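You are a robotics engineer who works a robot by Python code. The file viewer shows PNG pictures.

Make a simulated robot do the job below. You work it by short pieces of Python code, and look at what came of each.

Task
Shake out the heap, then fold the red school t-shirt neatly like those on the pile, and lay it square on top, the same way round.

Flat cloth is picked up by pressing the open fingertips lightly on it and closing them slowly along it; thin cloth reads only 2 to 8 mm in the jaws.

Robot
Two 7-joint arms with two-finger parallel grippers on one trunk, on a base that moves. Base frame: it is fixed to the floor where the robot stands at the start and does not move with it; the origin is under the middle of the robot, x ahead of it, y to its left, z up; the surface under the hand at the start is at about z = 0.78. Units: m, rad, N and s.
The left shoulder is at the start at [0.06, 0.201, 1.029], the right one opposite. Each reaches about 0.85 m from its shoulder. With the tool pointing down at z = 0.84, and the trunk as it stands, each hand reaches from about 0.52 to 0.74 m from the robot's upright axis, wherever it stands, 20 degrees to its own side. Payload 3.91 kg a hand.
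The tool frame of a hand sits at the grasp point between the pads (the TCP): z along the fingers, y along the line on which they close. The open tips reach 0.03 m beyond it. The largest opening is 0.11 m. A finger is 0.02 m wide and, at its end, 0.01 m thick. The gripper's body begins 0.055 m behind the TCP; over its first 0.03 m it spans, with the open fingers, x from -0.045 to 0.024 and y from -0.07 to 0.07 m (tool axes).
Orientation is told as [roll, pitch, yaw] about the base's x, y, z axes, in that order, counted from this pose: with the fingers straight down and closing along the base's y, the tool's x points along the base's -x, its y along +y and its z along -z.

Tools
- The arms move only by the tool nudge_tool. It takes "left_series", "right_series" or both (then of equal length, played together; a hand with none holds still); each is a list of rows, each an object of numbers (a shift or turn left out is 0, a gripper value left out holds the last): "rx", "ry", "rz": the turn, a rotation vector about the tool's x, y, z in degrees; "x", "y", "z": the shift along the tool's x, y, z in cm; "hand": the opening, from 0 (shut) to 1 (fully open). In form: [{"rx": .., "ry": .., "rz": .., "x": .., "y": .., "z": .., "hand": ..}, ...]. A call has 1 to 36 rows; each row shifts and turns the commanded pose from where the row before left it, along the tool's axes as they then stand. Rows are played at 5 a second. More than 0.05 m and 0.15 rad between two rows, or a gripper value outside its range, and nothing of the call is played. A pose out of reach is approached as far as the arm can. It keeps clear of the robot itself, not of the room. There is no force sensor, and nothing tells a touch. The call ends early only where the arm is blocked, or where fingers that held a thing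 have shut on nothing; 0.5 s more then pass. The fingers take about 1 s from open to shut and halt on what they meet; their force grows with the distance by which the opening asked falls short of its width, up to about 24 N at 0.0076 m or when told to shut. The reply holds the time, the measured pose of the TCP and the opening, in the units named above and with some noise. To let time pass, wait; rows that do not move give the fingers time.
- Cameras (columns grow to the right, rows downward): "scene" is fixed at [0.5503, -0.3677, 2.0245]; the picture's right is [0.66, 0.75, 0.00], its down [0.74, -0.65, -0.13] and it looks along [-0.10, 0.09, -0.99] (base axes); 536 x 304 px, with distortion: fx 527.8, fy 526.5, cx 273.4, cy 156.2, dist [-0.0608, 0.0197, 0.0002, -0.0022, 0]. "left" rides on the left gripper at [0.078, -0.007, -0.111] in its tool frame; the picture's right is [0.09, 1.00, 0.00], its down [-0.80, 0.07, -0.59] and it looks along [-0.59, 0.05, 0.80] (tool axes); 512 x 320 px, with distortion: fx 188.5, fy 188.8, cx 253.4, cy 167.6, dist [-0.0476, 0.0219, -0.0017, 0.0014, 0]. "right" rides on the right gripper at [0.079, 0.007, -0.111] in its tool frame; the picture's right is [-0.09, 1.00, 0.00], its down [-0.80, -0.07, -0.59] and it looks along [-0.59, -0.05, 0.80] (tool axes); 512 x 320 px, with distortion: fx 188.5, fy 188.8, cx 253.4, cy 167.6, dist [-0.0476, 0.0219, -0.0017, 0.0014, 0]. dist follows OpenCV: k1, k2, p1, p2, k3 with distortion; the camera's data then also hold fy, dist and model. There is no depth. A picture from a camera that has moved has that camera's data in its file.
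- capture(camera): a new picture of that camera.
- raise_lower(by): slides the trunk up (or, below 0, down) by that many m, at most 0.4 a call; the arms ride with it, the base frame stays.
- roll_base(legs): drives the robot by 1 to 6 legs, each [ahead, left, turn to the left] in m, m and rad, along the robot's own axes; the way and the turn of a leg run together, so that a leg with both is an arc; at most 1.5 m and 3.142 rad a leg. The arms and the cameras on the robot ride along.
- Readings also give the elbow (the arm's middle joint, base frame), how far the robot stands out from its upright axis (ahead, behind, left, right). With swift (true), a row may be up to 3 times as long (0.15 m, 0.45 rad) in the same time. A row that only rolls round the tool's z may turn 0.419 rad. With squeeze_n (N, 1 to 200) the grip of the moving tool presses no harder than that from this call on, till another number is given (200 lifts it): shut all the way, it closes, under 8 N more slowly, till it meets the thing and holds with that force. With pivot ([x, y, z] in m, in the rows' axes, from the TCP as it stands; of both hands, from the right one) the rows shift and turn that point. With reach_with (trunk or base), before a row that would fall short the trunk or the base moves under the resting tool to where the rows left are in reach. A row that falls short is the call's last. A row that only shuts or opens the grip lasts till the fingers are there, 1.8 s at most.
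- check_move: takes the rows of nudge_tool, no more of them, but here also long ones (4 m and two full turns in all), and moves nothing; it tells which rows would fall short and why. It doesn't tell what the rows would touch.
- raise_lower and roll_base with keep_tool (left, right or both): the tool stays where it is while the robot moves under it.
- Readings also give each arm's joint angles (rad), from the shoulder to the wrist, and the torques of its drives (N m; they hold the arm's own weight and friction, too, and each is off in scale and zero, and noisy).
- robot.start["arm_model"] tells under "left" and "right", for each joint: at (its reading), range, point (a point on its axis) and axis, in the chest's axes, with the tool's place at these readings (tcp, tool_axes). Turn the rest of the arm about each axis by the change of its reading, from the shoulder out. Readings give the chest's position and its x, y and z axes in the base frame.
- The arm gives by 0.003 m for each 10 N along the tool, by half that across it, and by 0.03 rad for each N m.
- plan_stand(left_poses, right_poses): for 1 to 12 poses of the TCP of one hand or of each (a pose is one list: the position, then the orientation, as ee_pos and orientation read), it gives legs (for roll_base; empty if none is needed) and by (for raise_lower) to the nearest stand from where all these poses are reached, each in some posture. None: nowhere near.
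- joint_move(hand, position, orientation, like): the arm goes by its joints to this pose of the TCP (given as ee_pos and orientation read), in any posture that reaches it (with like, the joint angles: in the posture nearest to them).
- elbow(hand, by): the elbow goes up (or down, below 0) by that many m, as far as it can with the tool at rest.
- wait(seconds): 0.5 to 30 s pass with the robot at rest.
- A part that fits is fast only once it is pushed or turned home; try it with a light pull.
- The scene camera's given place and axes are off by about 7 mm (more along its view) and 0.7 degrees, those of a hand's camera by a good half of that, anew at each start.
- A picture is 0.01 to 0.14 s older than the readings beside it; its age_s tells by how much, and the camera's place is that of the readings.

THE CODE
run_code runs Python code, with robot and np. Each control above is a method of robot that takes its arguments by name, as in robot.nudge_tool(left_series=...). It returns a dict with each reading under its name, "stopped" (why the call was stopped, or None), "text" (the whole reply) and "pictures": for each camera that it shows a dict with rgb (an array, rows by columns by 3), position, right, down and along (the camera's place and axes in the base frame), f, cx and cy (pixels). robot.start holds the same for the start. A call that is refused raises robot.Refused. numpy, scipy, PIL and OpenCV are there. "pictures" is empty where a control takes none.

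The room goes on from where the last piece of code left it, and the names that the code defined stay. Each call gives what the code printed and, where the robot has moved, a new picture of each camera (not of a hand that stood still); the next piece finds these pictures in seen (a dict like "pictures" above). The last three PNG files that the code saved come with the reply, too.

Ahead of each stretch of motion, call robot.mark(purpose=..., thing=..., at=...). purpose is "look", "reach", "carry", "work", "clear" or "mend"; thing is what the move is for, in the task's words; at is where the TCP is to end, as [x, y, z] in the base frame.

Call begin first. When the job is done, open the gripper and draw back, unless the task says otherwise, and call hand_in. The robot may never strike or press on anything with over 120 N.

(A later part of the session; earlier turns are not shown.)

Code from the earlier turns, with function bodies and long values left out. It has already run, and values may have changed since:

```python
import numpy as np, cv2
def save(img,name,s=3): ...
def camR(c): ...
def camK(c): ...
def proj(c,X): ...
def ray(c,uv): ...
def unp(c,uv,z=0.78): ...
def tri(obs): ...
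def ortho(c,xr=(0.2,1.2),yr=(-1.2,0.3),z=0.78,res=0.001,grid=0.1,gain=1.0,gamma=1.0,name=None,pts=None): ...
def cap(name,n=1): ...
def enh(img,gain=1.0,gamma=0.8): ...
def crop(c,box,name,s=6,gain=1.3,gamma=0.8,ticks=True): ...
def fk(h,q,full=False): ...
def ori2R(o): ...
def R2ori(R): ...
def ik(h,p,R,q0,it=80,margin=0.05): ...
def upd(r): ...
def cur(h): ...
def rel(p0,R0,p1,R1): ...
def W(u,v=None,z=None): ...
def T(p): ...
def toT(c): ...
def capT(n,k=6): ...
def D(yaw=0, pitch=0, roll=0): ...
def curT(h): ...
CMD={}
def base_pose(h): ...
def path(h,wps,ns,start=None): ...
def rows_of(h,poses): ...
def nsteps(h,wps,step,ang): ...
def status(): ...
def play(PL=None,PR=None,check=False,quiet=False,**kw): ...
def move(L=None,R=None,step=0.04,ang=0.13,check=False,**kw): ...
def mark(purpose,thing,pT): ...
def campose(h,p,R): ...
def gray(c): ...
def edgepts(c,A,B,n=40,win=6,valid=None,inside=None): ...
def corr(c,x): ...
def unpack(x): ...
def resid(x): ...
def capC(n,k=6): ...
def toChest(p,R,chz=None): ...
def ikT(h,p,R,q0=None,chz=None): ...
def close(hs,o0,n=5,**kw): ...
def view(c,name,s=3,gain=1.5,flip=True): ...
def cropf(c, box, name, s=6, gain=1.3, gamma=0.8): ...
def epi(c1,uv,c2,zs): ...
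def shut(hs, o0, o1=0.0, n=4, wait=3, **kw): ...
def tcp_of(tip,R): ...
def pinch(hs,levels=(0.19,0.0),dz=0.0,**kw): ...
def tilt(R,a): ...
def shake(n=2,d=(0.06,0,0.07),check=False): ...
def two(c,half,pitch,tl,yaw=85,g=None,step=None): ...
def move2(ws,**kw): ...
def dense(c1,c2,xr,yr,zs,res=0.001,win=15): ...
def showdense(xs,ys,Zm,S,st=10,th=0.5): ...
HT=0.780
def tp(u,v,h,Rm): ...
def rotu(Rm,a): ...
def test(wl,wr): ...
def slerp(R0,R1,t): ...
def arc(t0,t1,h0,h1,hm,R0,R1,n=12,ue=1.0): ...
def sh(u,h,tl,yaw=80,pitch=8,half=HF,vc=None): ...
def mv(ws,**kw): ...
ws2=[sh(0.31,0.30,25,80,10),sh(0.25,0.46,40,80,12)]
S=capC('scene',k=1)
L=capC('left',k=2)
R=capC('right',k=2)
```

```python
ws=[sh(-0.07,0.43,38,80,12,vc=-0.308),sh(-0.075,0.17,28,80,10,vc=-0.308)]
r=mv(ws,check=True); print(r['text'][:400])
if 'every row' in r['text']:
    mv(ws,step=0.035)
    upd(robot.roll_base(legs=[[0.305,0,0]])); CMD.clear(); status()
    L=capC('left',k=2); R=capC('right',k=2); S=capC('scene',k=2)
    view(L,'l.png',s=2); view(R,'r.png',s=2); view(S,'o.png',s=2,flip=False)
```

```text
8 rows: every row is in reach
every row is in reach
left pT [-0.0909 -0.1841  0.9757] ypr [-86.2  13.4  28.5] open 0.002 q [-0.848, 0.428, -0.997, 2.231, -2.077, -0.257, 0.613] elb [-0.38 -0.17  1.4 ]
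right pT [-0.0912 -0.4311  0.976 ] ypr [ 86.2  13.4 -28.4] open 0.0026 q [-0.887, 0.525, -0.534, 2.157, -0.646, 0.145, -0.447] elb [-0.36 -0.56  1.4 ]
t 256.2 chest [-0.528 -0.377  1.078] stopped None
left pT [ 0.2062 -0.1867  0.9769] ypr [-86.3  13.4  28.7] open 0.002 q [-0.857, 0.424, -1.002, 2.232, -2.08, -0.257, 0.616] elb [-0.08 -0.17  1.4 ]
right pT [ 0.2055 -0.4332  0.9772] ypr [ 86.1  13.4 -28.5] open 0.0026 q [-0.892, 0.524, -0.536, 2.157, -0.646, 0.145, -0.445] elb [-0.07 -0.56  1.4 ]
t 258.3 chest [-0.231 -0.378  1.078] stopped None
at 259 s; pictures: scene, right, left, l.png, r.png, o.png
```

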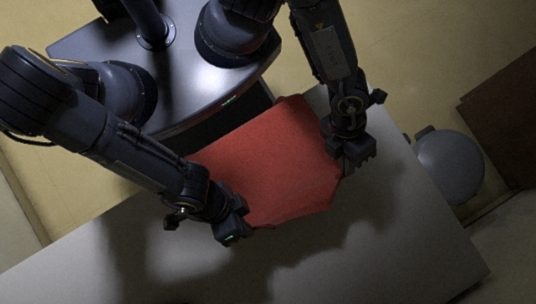

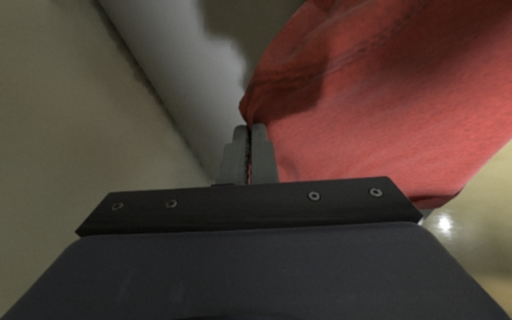

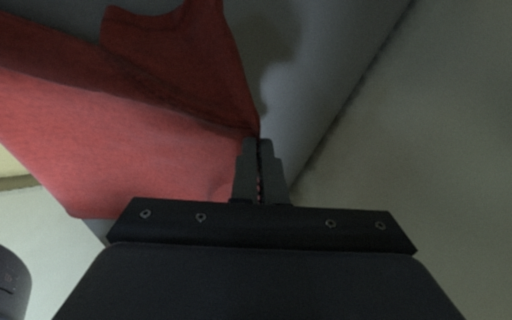

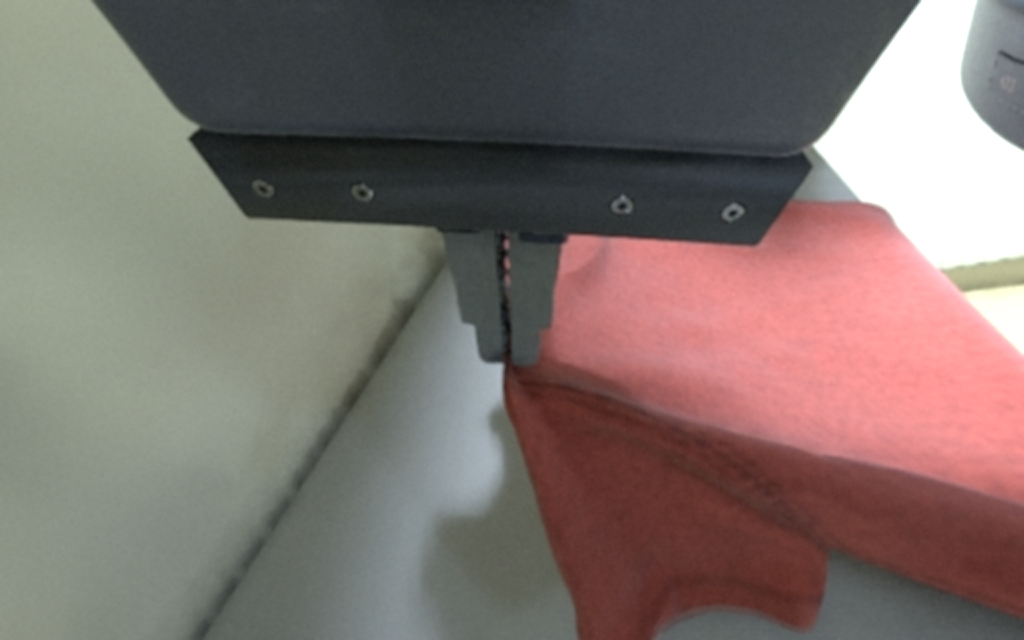

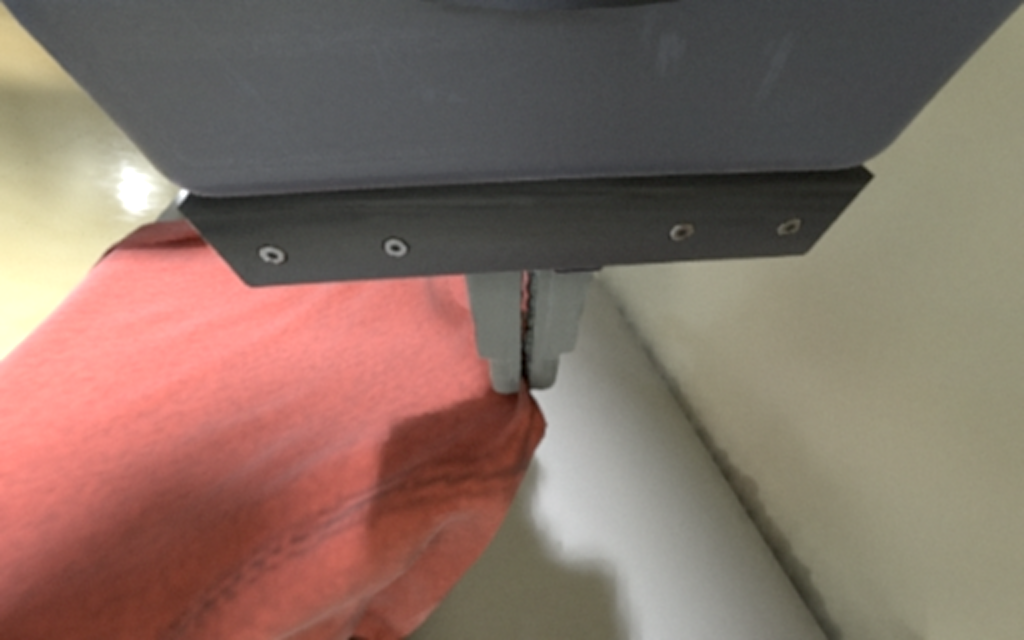

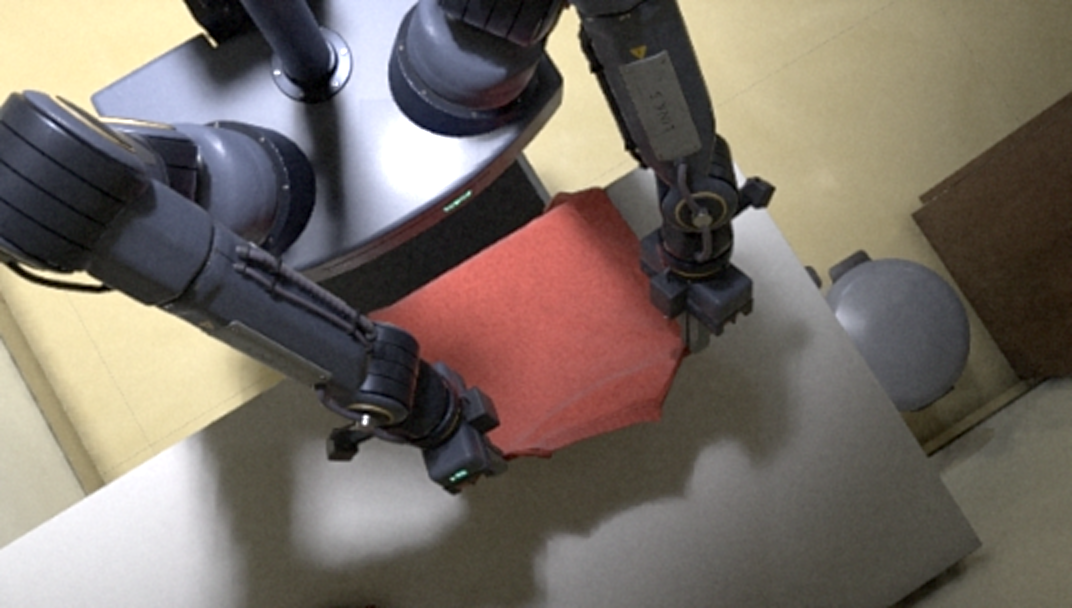

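```python
ws=[sh(0.41,0.115,26,76,2,vc=-0.31)]
r=mv(ws,check=True); print(r['text'][:400])
if 'every row' in r['text']:
    mv(ws,step=0.025)
    L=capC('left',k=3); R=capC('right',k=3); S=capC('scene',k=3)
    view(L,'l.png',s=2); view(R,'r.png',s=2)
    ortho(S,xr=(-0.05,0.6),yr=(-0.7,0.0),z=HT+0.004,res=0.0007,grid=0.05,gain=1.5,name='o.png')
```

```text
5 rows: every row is in reach
every row is in reach
left pT [ 0.3977 -0.1907  0.9214] ypr [-78.4   8.   25.1] open 0.002 q [-0.627, 1.089, -1.035, 1.499, -2.094, -0.592, 1.082] elb [ 0.07 -0.29  1.28]
right pT [ 0.3973 -0.4291  0.9204] ypr [ 78.4   8.  -25.4] open 0.0026 q [-0.435, 0.965, -0.222, 1.401, -0.525, 0.48, -0.653] elb [ 0.08 -0.54  1.3 ]
t 263.1 chest [-0.229 -0.378  1.078] stopped None
at 264 s; pictures: scene, right, left, l.png, r.png, o.png
```

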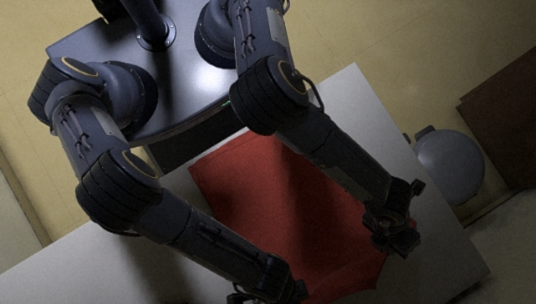

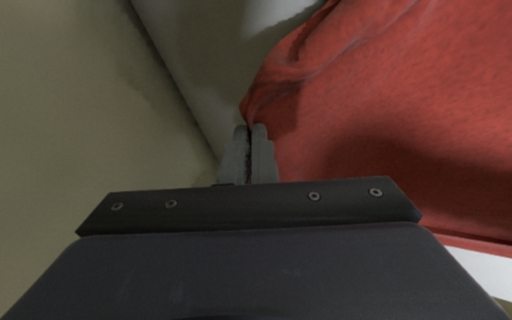

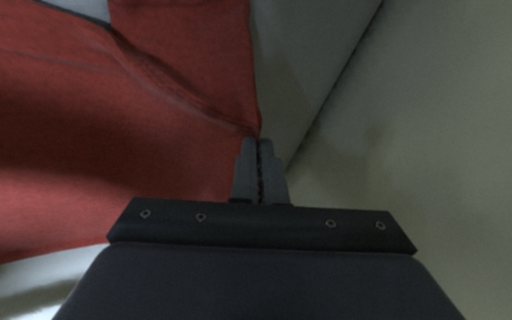

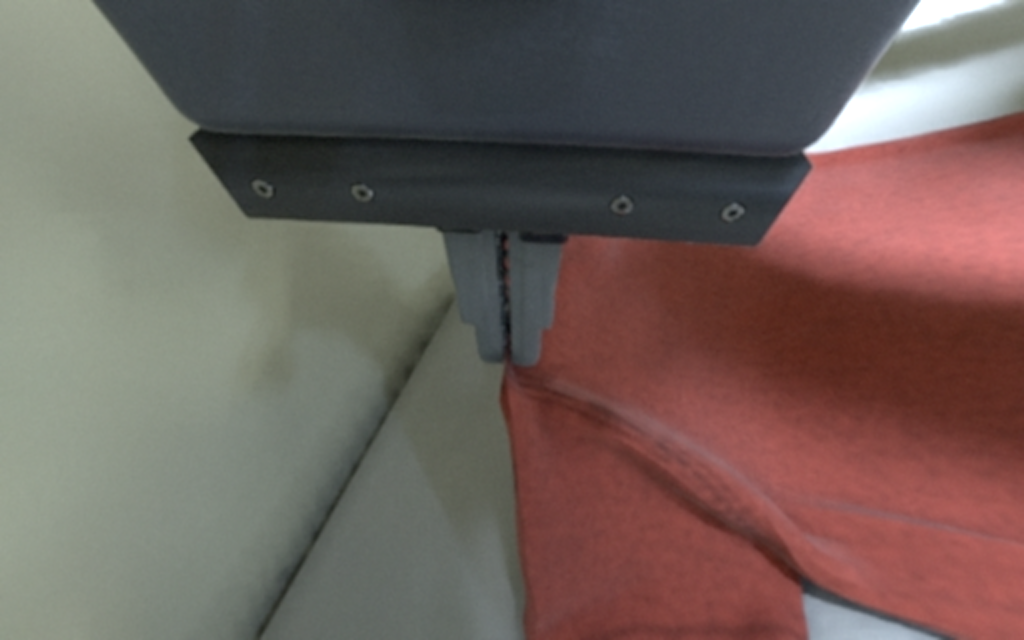

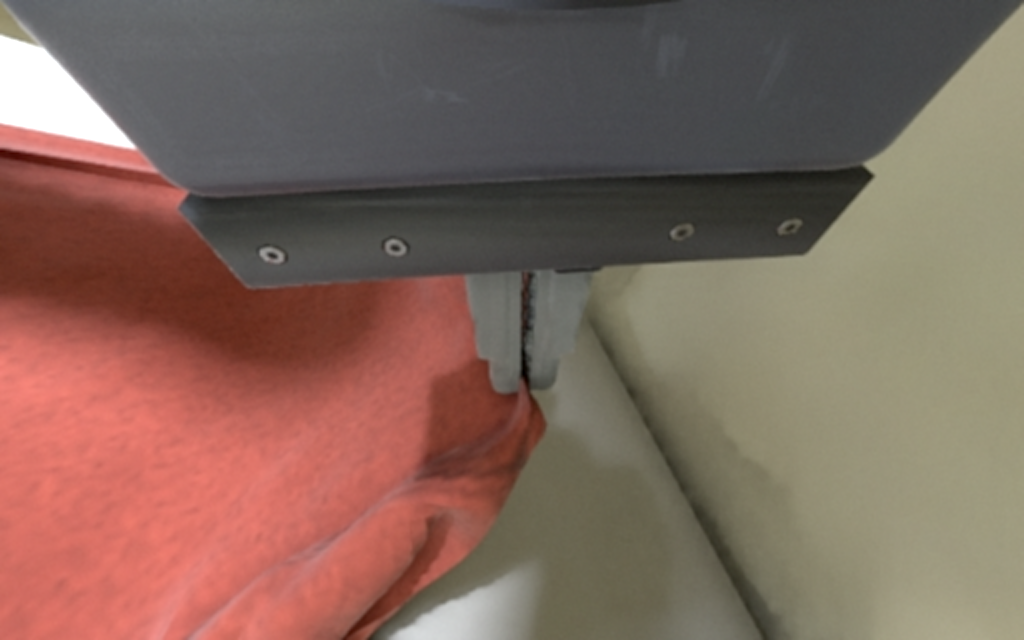

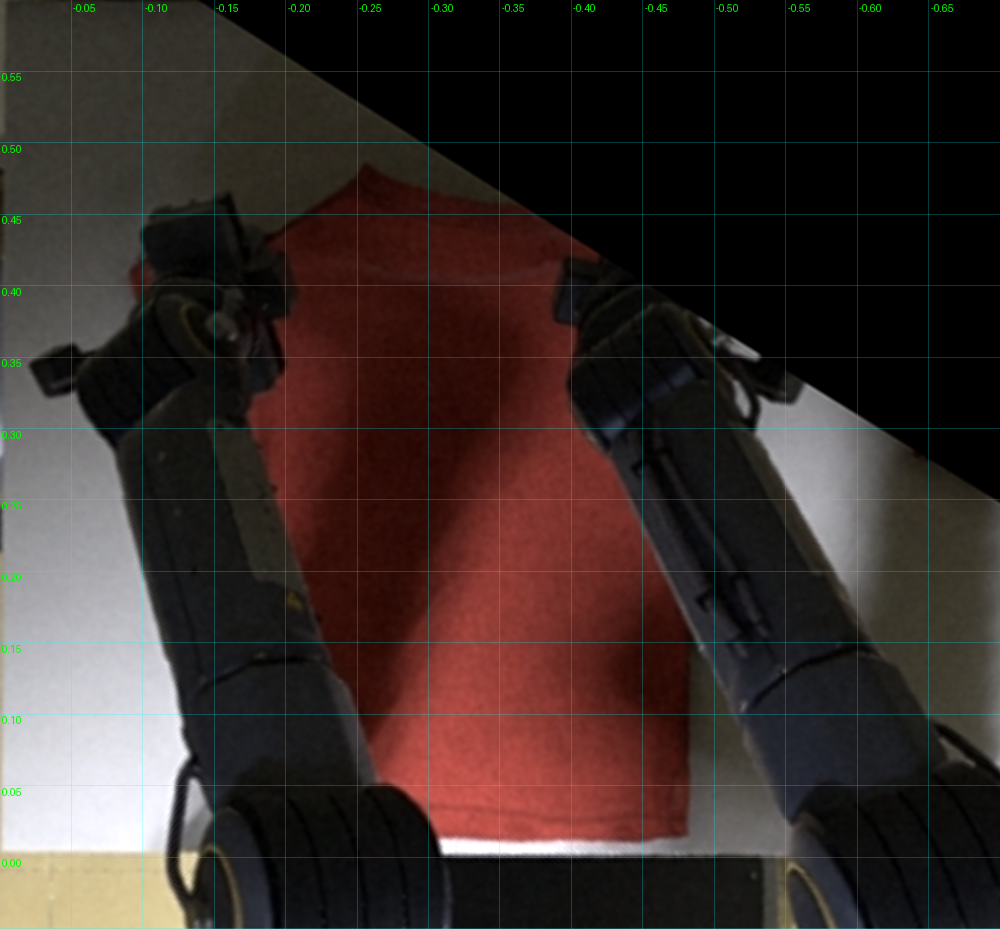

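```python
ws=[sh(0.448,0.07,26,74,2,vc=-0.31),sh(0.474,0.038,26,72,2,vc=-0.31),sh(0.474,0.012,26,72,2,vc=-0.31)]
r=mv(ws,check=True); print(r['text'][:400])
if 'every row' in r['text']:
    mv(ws,step=0.02)
    L=capC('left',k=3); R=capC('right',k=3); S=capC('scene',k=3)
    view(L,'l.png',s=2); view(R,'r.png',s=2)
    ortho(S,xr=(-0.05,0.6),yr=(-0.7,0.0),z=HT+0.004,res=0.0007,grid=0.05,gain=1.5,name='o.png')
```

```text
5 rows: every row is in reach
every row is in reach
left pT [ 0.4621 -0.1912  0.8177] ypr [-74.6   9.4  25.2] open 0.002 q [-0.414, 1.379, -0.962, 1.166, -2.002, -0.553, 1.196] elb [ 0.13 -0.28  1.18]
right pT [ 0.4627 -0.4294  0.8176] ypr [ 74.4   9.7 -25.2] open 0.0026 q [-0.297, 1.297, -0.192, 1.044, -0.494, 0.463, -0.661] elb [ 0.14 -0.52  1.2 ]
t 265.8 chest [-0.228 -0.378  1.078] stopped None
at 266 s; pictures: scene, right, left, l.png, r.png, o.png
```

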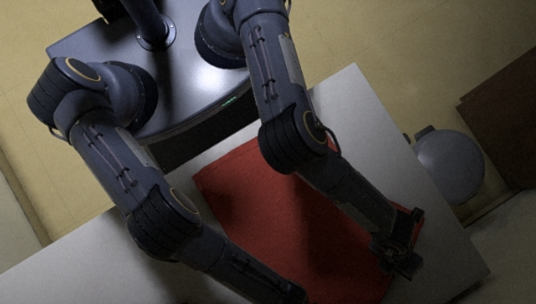

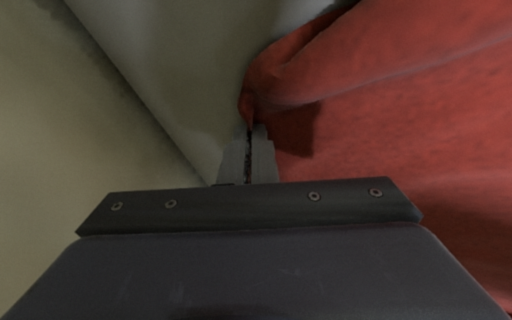

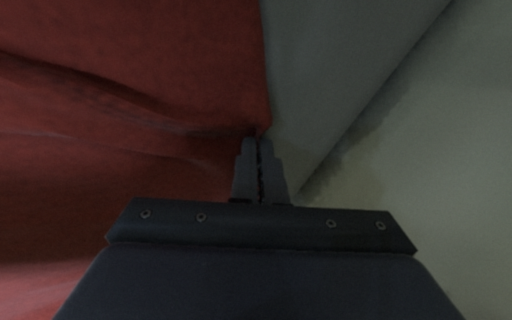

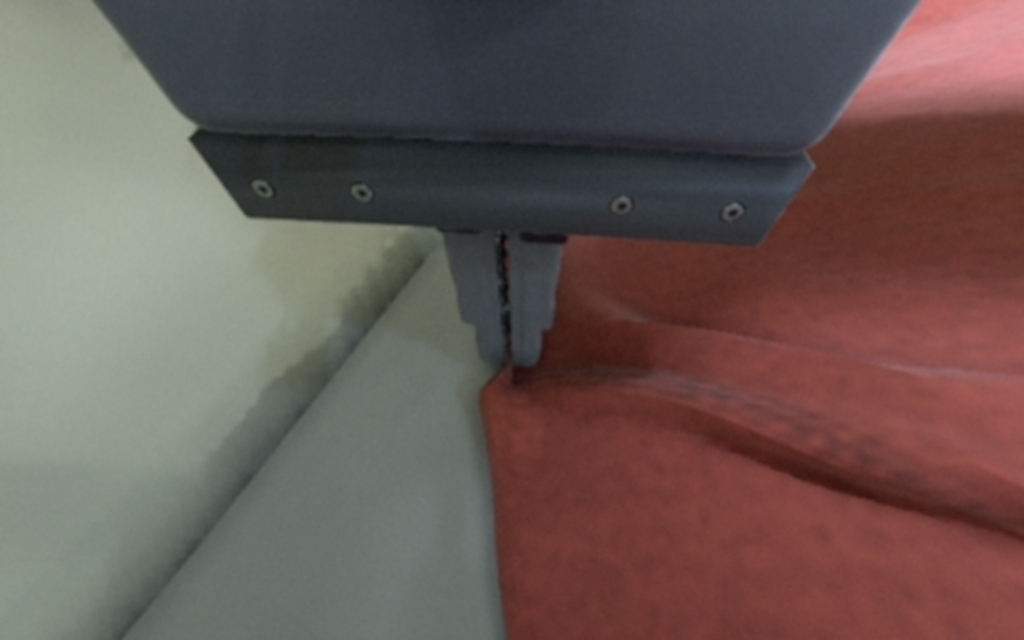

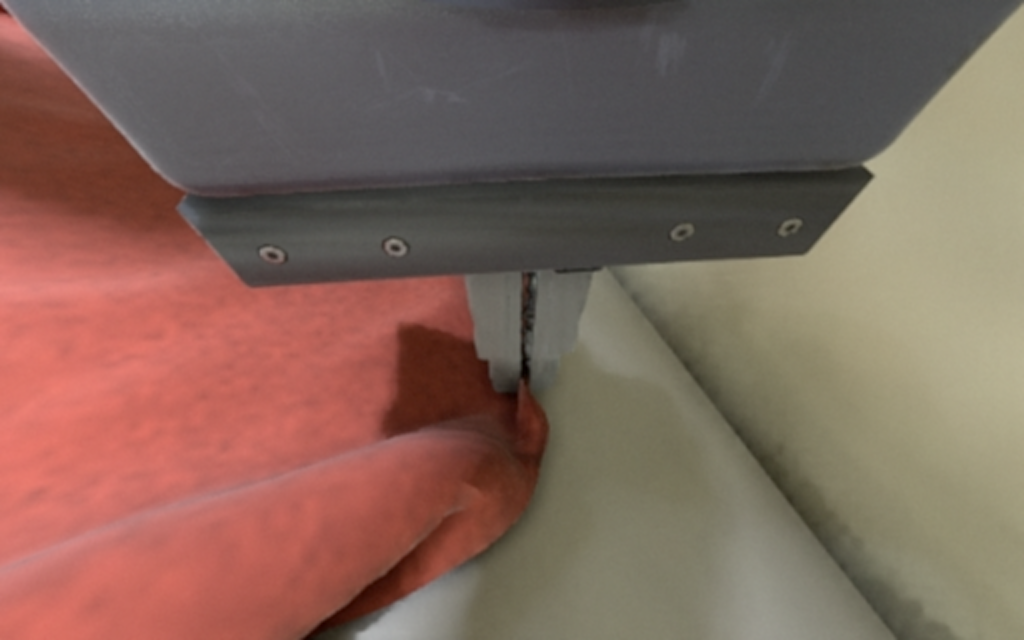

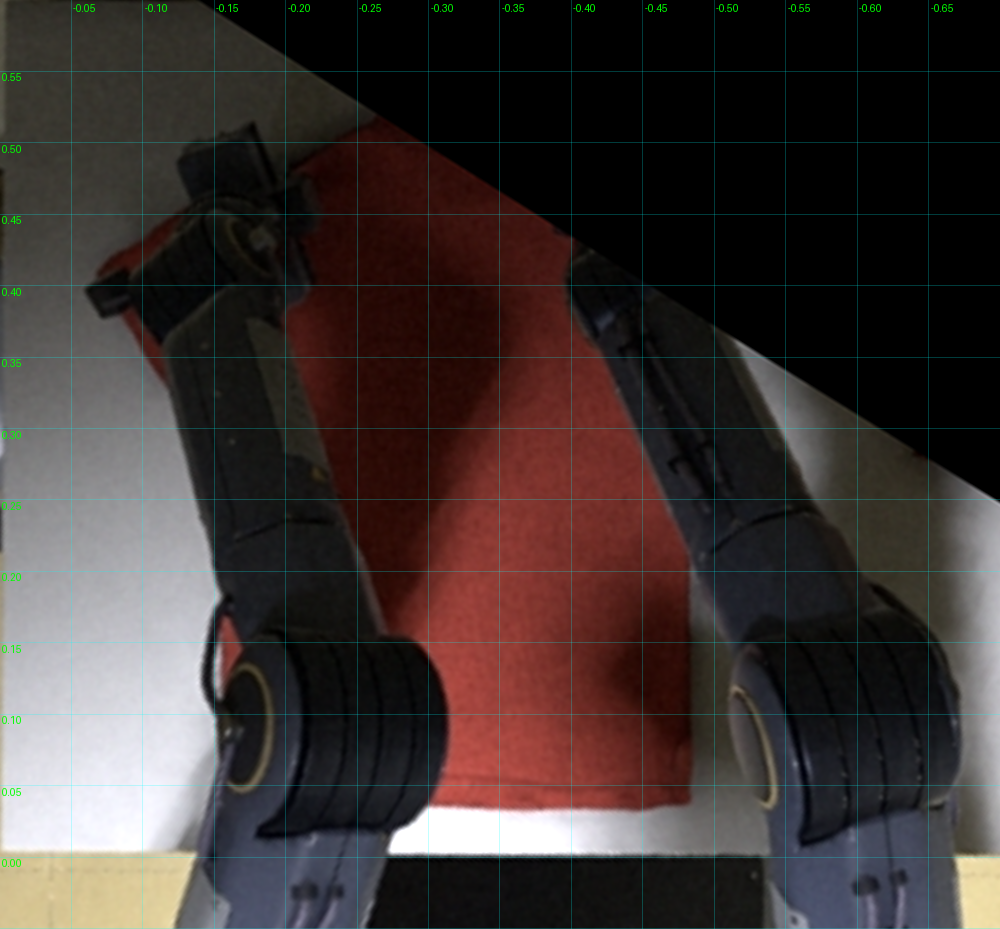

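```python
mark('clear','shoulders of the red t-shirt',np.array([0.38,-0.52,0.93]))
w=sh(0.476,0.015,26,72,2,vc=-0.31)
move(L=[w[0]+(0.2,)],R=[w[1]+(0.2,)],quiet=True)
w=sh(0.472,0.05,22,68,3,vc=-0.31,half=0.125)
wl=[w[0]+(0.3,),(np.array([0.36,-0.10,0.93]),D(-30,8),0.32)]
wr=[w[1]+(0.3,),(np.array([0.41,-0.51,0.93]),D(15,10),0.32)]
r=move(L=wl,R=wr,check=True); print(r['text'][:400])
if 'every row' in r['text']:
    move(L=wl,R=wr)
    L=capC('left'); R=capC('right'); S=capC('scene')
    view(L,'l.png',s=2); view(R,'r.png',s=2)
    ortho(S,xr=(-0.05,0.6),yr=(-0.7,0.0),z=HT+0.004,res=0.0007,grid=0.05,gain=1.5,name='o.png')
```

```text
9 rows: every row is in reach
every row is in reach
left pT [ 0.3617 -0.0998  0.9294] ypr [-30.    7.8  -0.1] open 0.035 q [-0.463, 1.155, -1.26, 1.306, -2.197, -1.131, 1.908] elb [ 0.11 -0.26  1.25]
right pT [ 0.4113 -0.5107  0.9289] ypr [14.7 10.1  0. ] open 0.0356 q [-0.26, 0.997, -0.239, 1.114, -0.154, 0.916, -0.065] elb [ 0.1  -0.58  1.27]
t 269.1 chest [-0.229 -0.378  1.077] stopped None
at 269 s; pictures: scene, right, left, l.png, r.png, o.png
```

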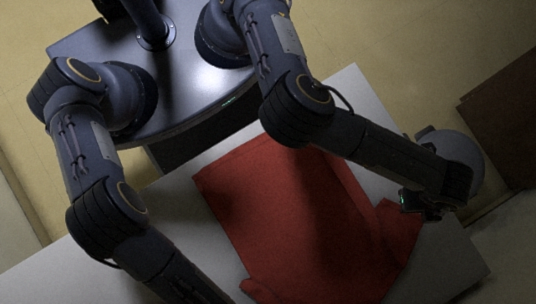

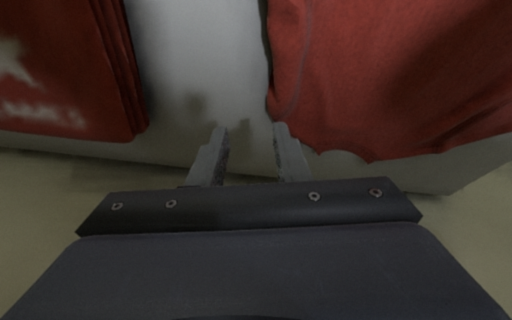

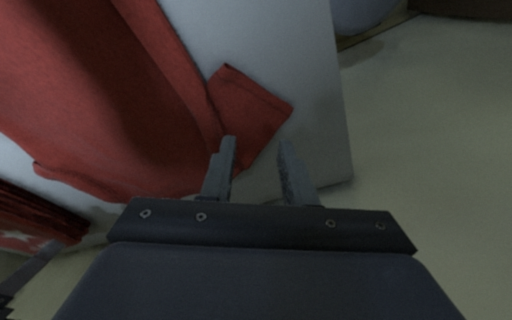

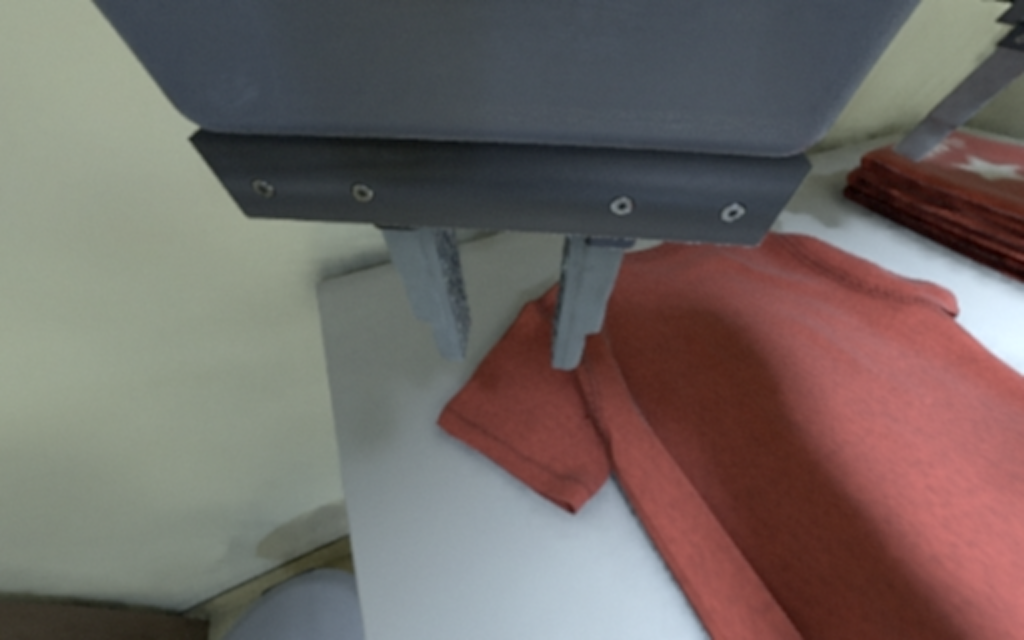

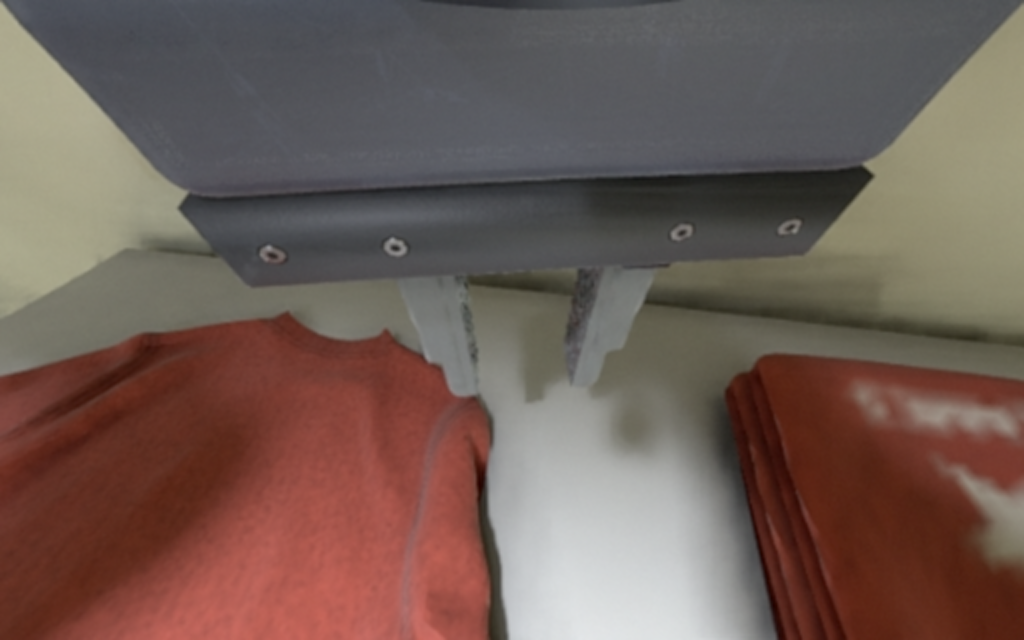

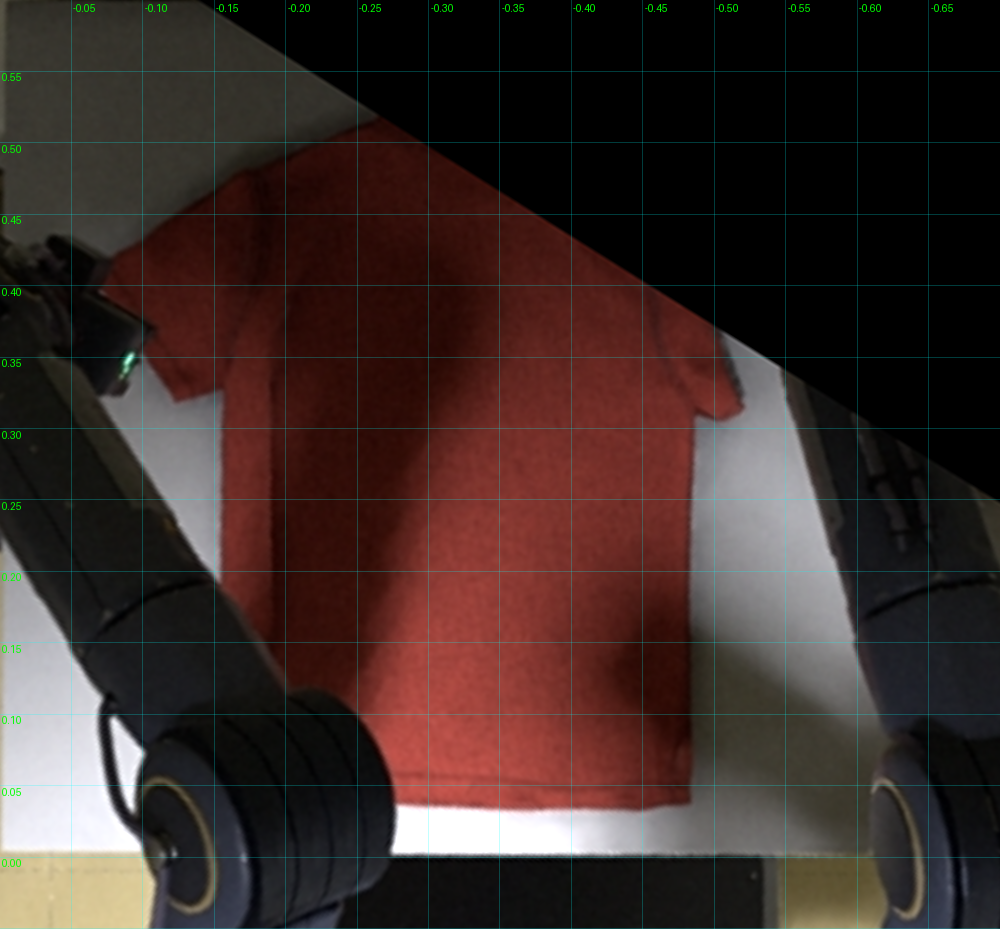

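```python
ortho(R,xr=(0.28,0.58),yr=(-0.58,-0.12),z=HT+0.004,res=0.00045,grid=0.02,gain=2.0,name='r.png')
ortho(L,xr=(0.22,0.56),yr=(-0.40,-0.02),z=HT+0.004,res=0.0004,grid=0.02,gain=2.0,name='l.png')
ortho(S,xr=(0.0,0.50),yr=(-0.56,-0.04),z=HT+0.004,res=0.0005,grid=0.05,gain=2.2,name='o.png')
```

```text
at 269 s; pictures: r.png, l.png, o.png
```

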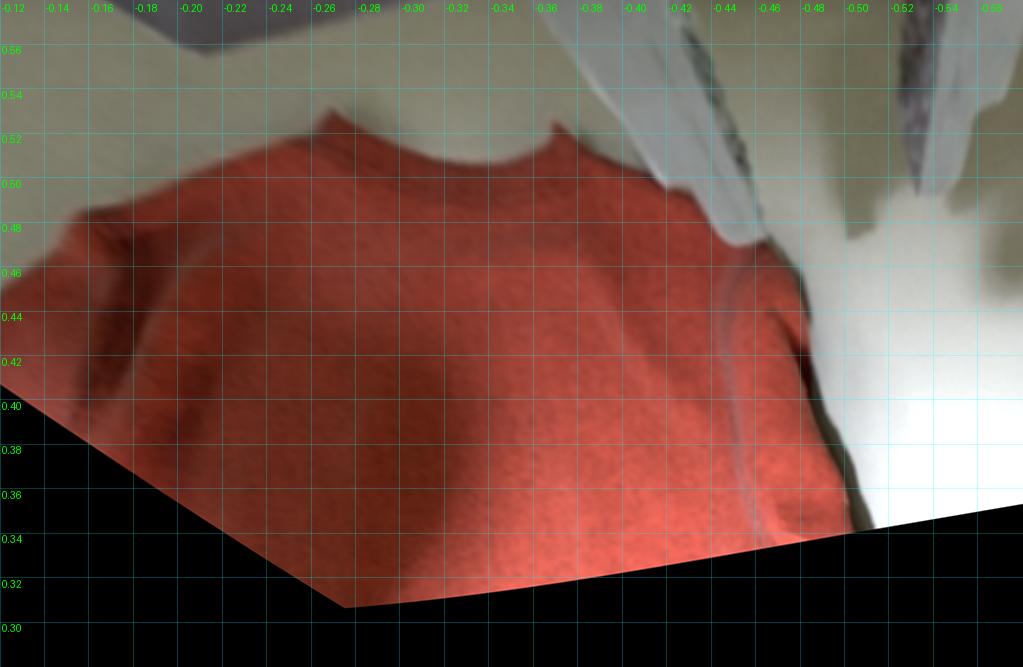

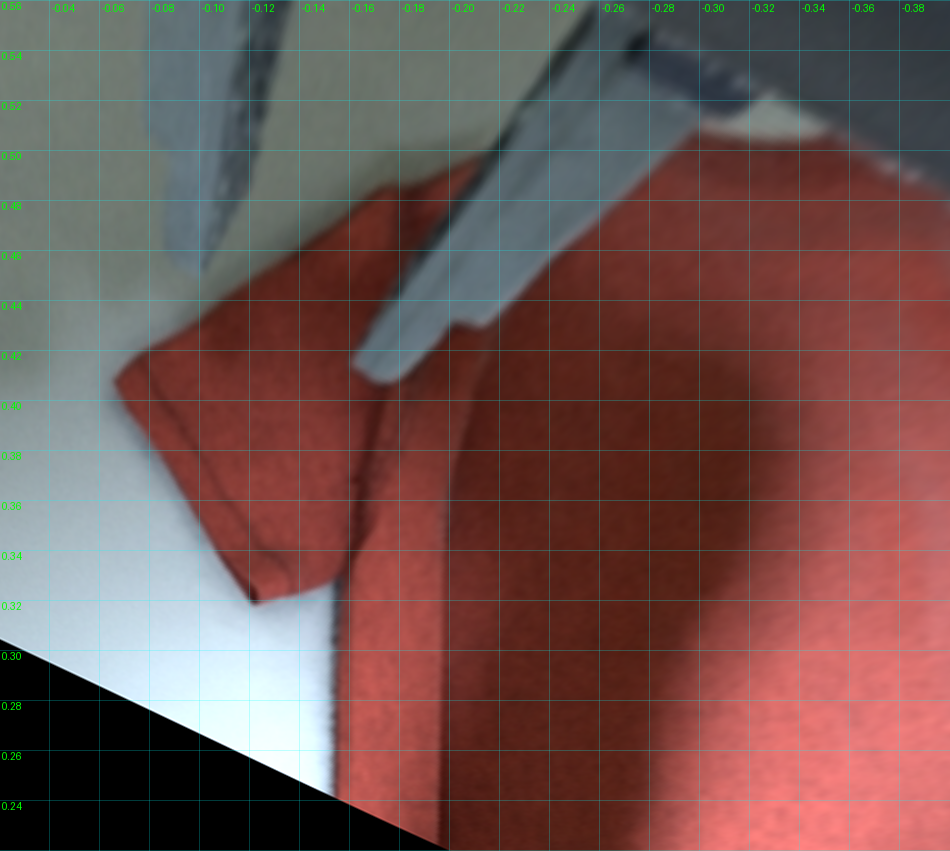

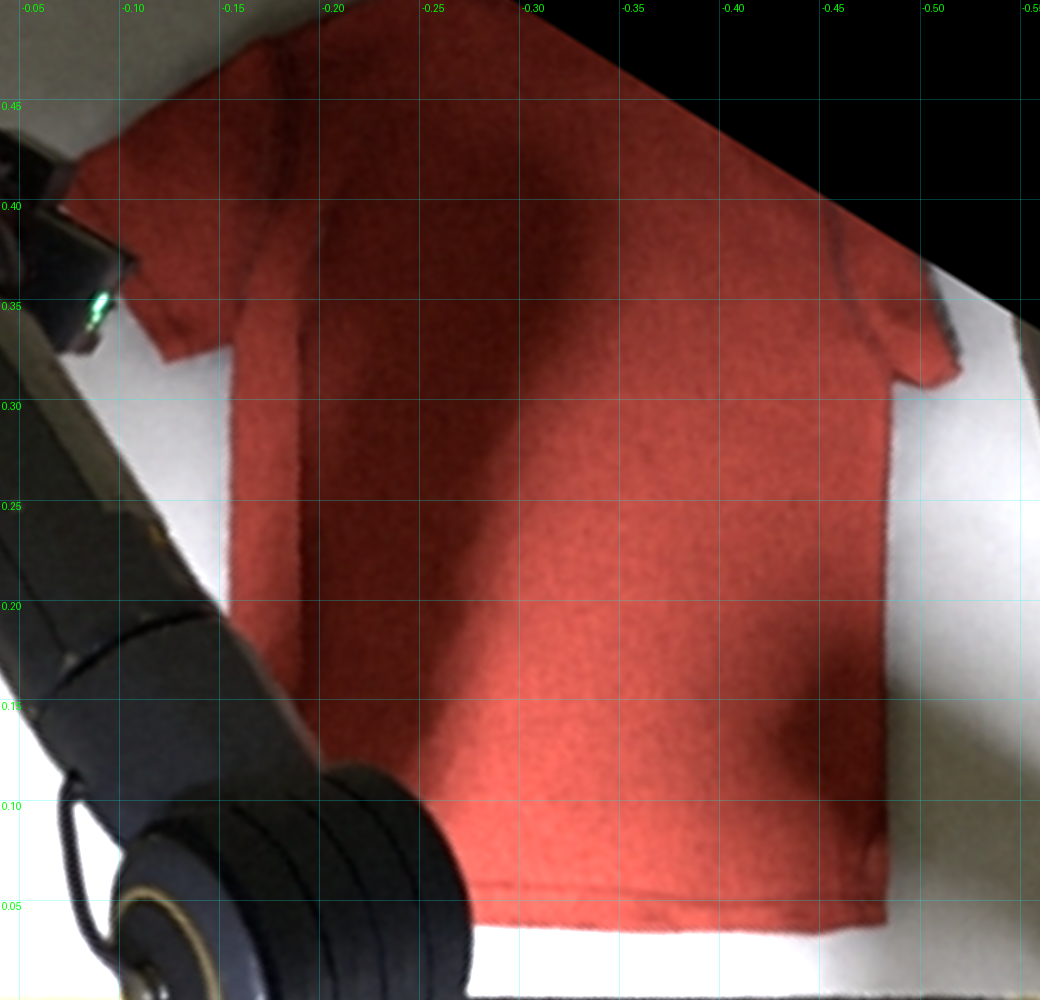

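```python
mark('reach','right hem corner and right sleeve of the red t-shirt',np.array([0.39,-0.48,0.815]))
upd(robot.roll_base(legs=[[-0.055,0,0]])); CMD.clear(); status()
RH=D(-20,2); RS=D(8,14)
tH=np.array([0.052,-0.479]); tS=np.array([0.385,-0.482])
RH1=rotu(D(-20,2),-38); RS1=rotu(D(12,26),-18)
def seq():
    wl=[(tp(0.065,-0.42,0.075,RH),D(-30,5),0.3),(tp(*tH,0.035,RH),RH,0.3),(tp(*tH,0.003,RH),RH,0.3)]
    wr=[(tp(0.38,-0.49,0.075,RS),RS,0.32),(tp(*tS,0.035,RS),RS,0.32),(tp(*tS,0.0045,RS),RS,0.32)]
    return wl,wr
wl,wr=seq()
al=arc(tH,(0.048,-0.36),0.004,0.024,0.04,RH,RH1,n=6)
ar=arc(tS,(0.385,-0.355),0.004,0.026,0.045,RS,RS1,n=6)
r=move(L=wl+al,R=wr+ar,step=0.05,ang=0.15,check=True); print(r['text'][:700])
R=capC('right'); view(R,'r.png',s=2)
ortho(R,xr=(0.26,0.52),yr=(-0.58,-0.36),z=HT+0.008,res=0.0003,grid=0.02,gain=1.6,name='o.png')
```

```text
left pT [ 0.3054 -0.0996  0.9297] ypr [-30.1   7.8   0. ] open 0.035 q [-0.463, 1.155, -1.26, 1.306, -2.197, -1.129, 1.906] elb [ 0.05 -0.26  1.25]
right pT [ 0.3548 -0.5101  0.9296] ypr [14.9  9.9  0.1] open 0.0356 q [-0.26, 0.997, -0.237, 1.11, -0.154, 0.923, -0.066] elb [ 0.05 -0.58  1.27]
t 270.4 chest [-0.285 -0.378  1.078] stopped None
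18 rows: every row is in reach
every row is in reach
at 270 s; pictures: scene, right, left, r.png, o.png
```

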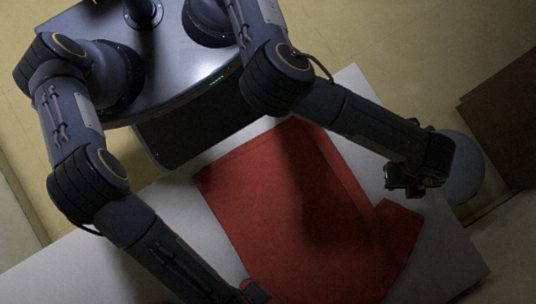

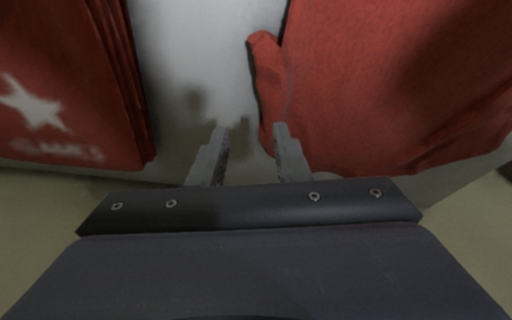

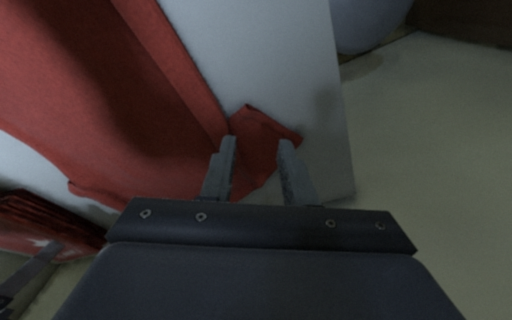

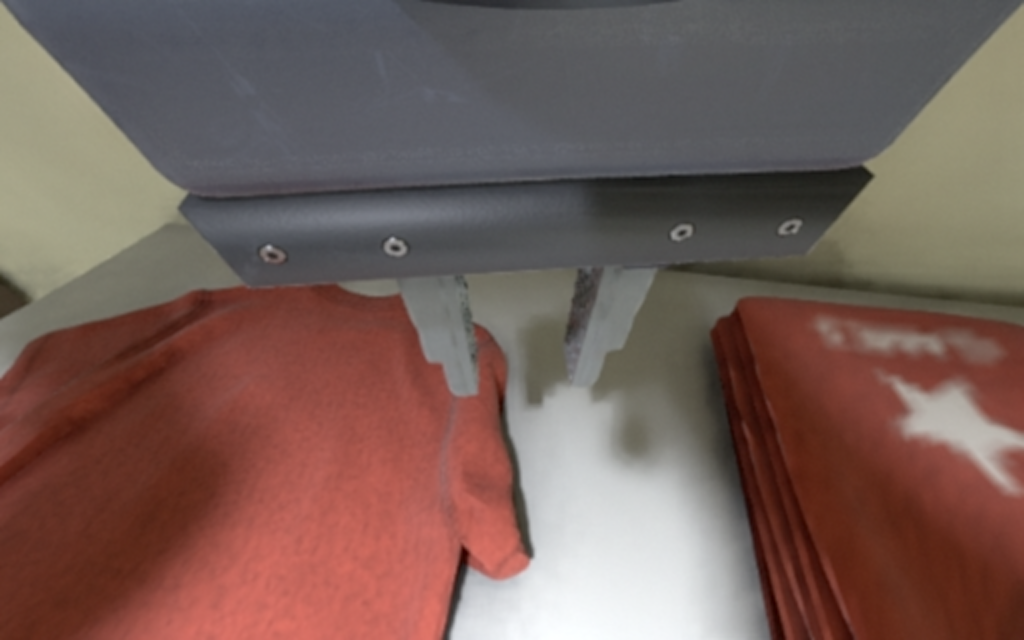

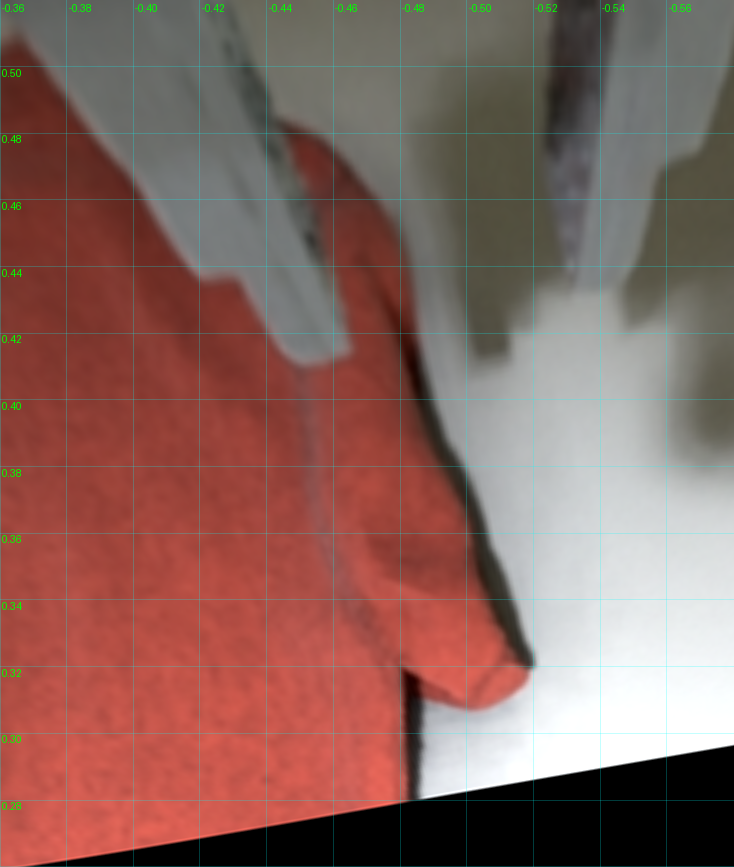

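```python
RS=D(12,16)
tH=np.array([0.052,-0.479]); tS=np.array([0.408,-0.481])
wl=[(tp(0.075,-0.42,0.075,RH),D(-25,5),0.28),(tp(*tH,0.03,RH),RH,0.28),(tp(*tH,0.0025,RH),RH,0.28,0.016)]
wr=[(tp(0.40,-0.49,0.075,RS),RS,0.32),(tp(*tS,0.035,RS),RS,0.32),(tp(*tS,0.0055,RS),RS,0.32,0.016)]
r=move(L=wl,R=wr,check=True); print(r['text'][:400])
if 'every row' in r['text']:
    move(L=wl,R=wr)
    L=capC('left'); R=capC('right')
    cropf(R,(150,60,360,200),'r.png',s=5,gain=1.5)
    cropf(L,(150,70,360,210),'l.png',s=5,gain=1.5)
```

```text
14 rows: every row is in reach
every row is in reach
left pT [ 0.0511 -0.4793  0.8128] ypr [-20.   2.   0.] open 0.0314 q [-1.478, 1.492, -0.939, 1.791, -1.927, -0.843, 2.751] elb [-0.2  -0.48  1.22]
right pT [ 0.4007 -0.4836  0.816 ] ypr [11.9 16.1  0.2] open 0.0356 q [-0.206, 1.295, -0.237, 0.925, -0.141, 0.7, 0.003] elb [ 0.09 -0.55  1.19]
t 273.6 chest [-0.286 -0.379  1.078] stopped None
at 274 s; pictures: scene, right, left, r.png, l.png
```

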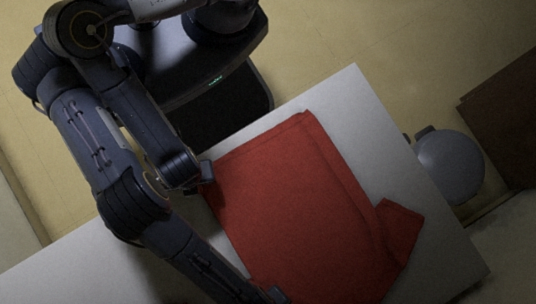

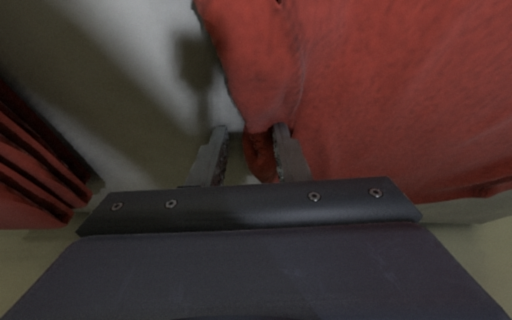

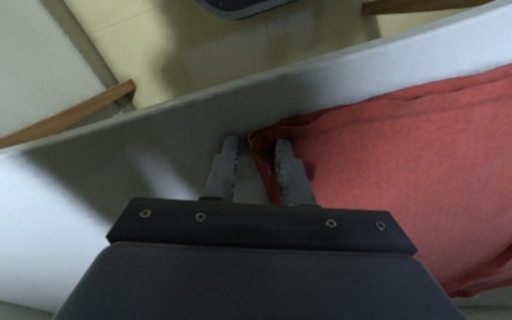

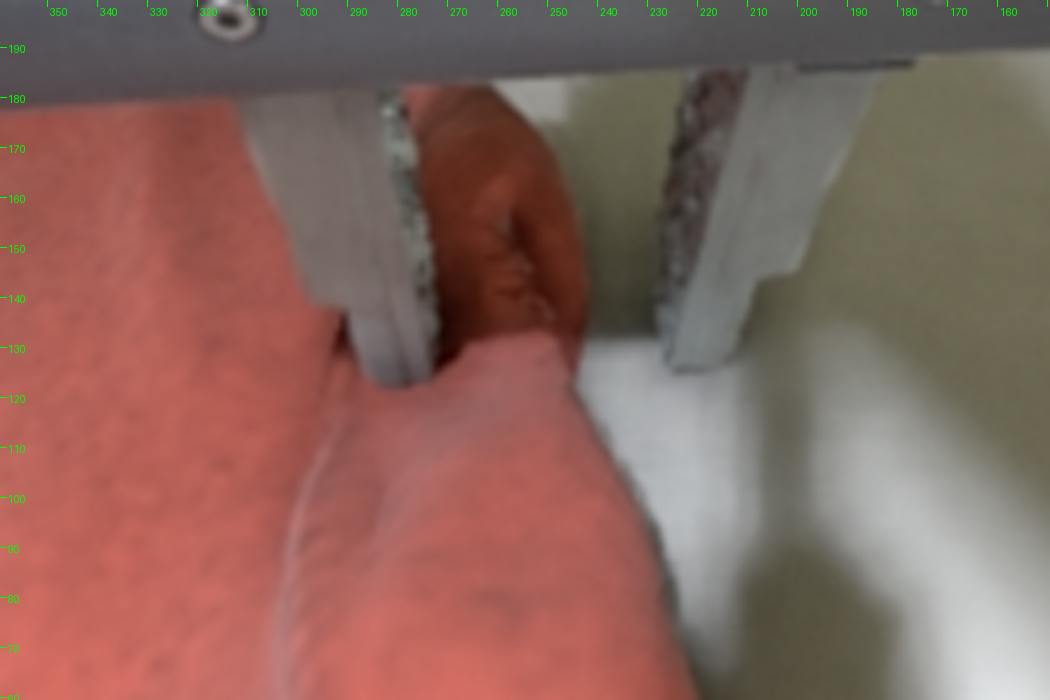

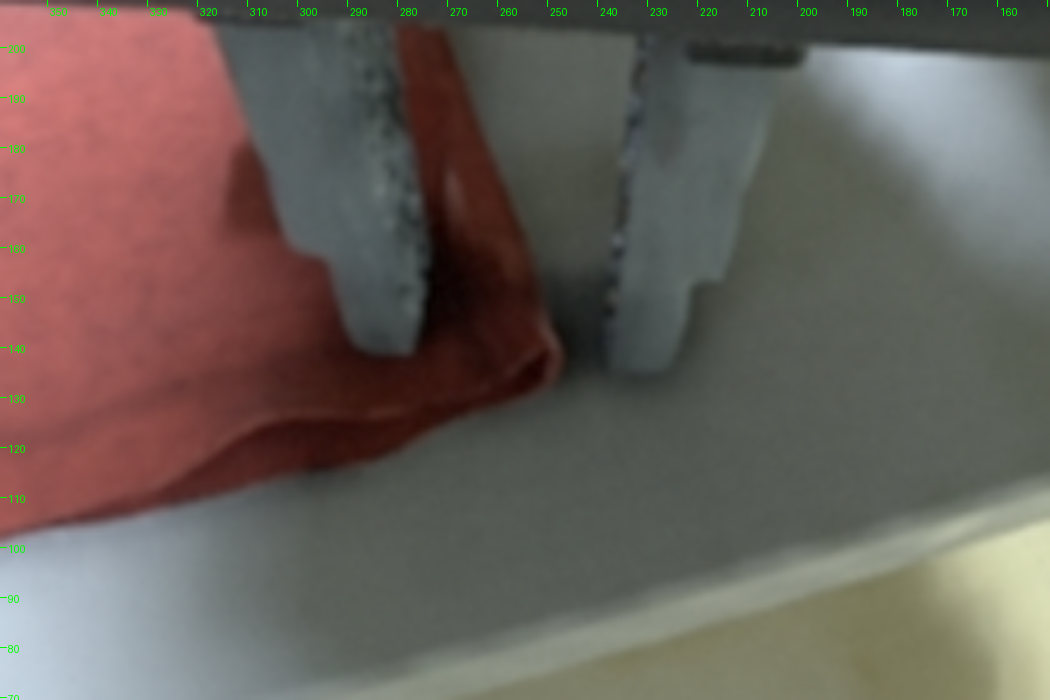

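```python
mark('work','right side of the red t-shirt (fold it in)',tp(0.408,-0.355,0.026,RS))
tH=tH+[0.001,0.004]; tS=tS+[0,0.005]
move(L=[(tp(*tH,0.0025,RH),RH,0.14)],R=[(tp(*tS,0.0055,RS),RS,0.16)],quiet=True)
pinch(['left','right'],(0.0,),dz=0.0)
L=capC('left'); R=capC('right'); S=capC('scene')
ortho(S,xr=(-0.05,0.6),yr=(-0.7,0.0),z=HT+0.004,res=0.0007,grid=0.05,gain=1.5,name='o.png')
view(L,'l.png',s=2); view(R,'r.png',s=2)
```

```text
left pT [ 0.0524 -0.4751  0.8131] ypr [-20.    1.8   0.2] open 0.0026 q [-1.473, 1.491, -0.942, 1.796, -1.93, -0.845, 2.742] elb [-0.2  -0.48  1.22]
right pT [ 0.4011 -0.478   0.8161] ypr [12.  16.1  0.1] open 0.0046 q [-0.216, 1.3, -0.241, 0.918, -0.141, 0.703, 0.012] elb [ 0.09 -0.55  1.19]
t 275.5 chest [-0.286 -0.379  1.077] stopped None
at 276 s; pictures: scene, right, left, o.png, l.png, r.png
```

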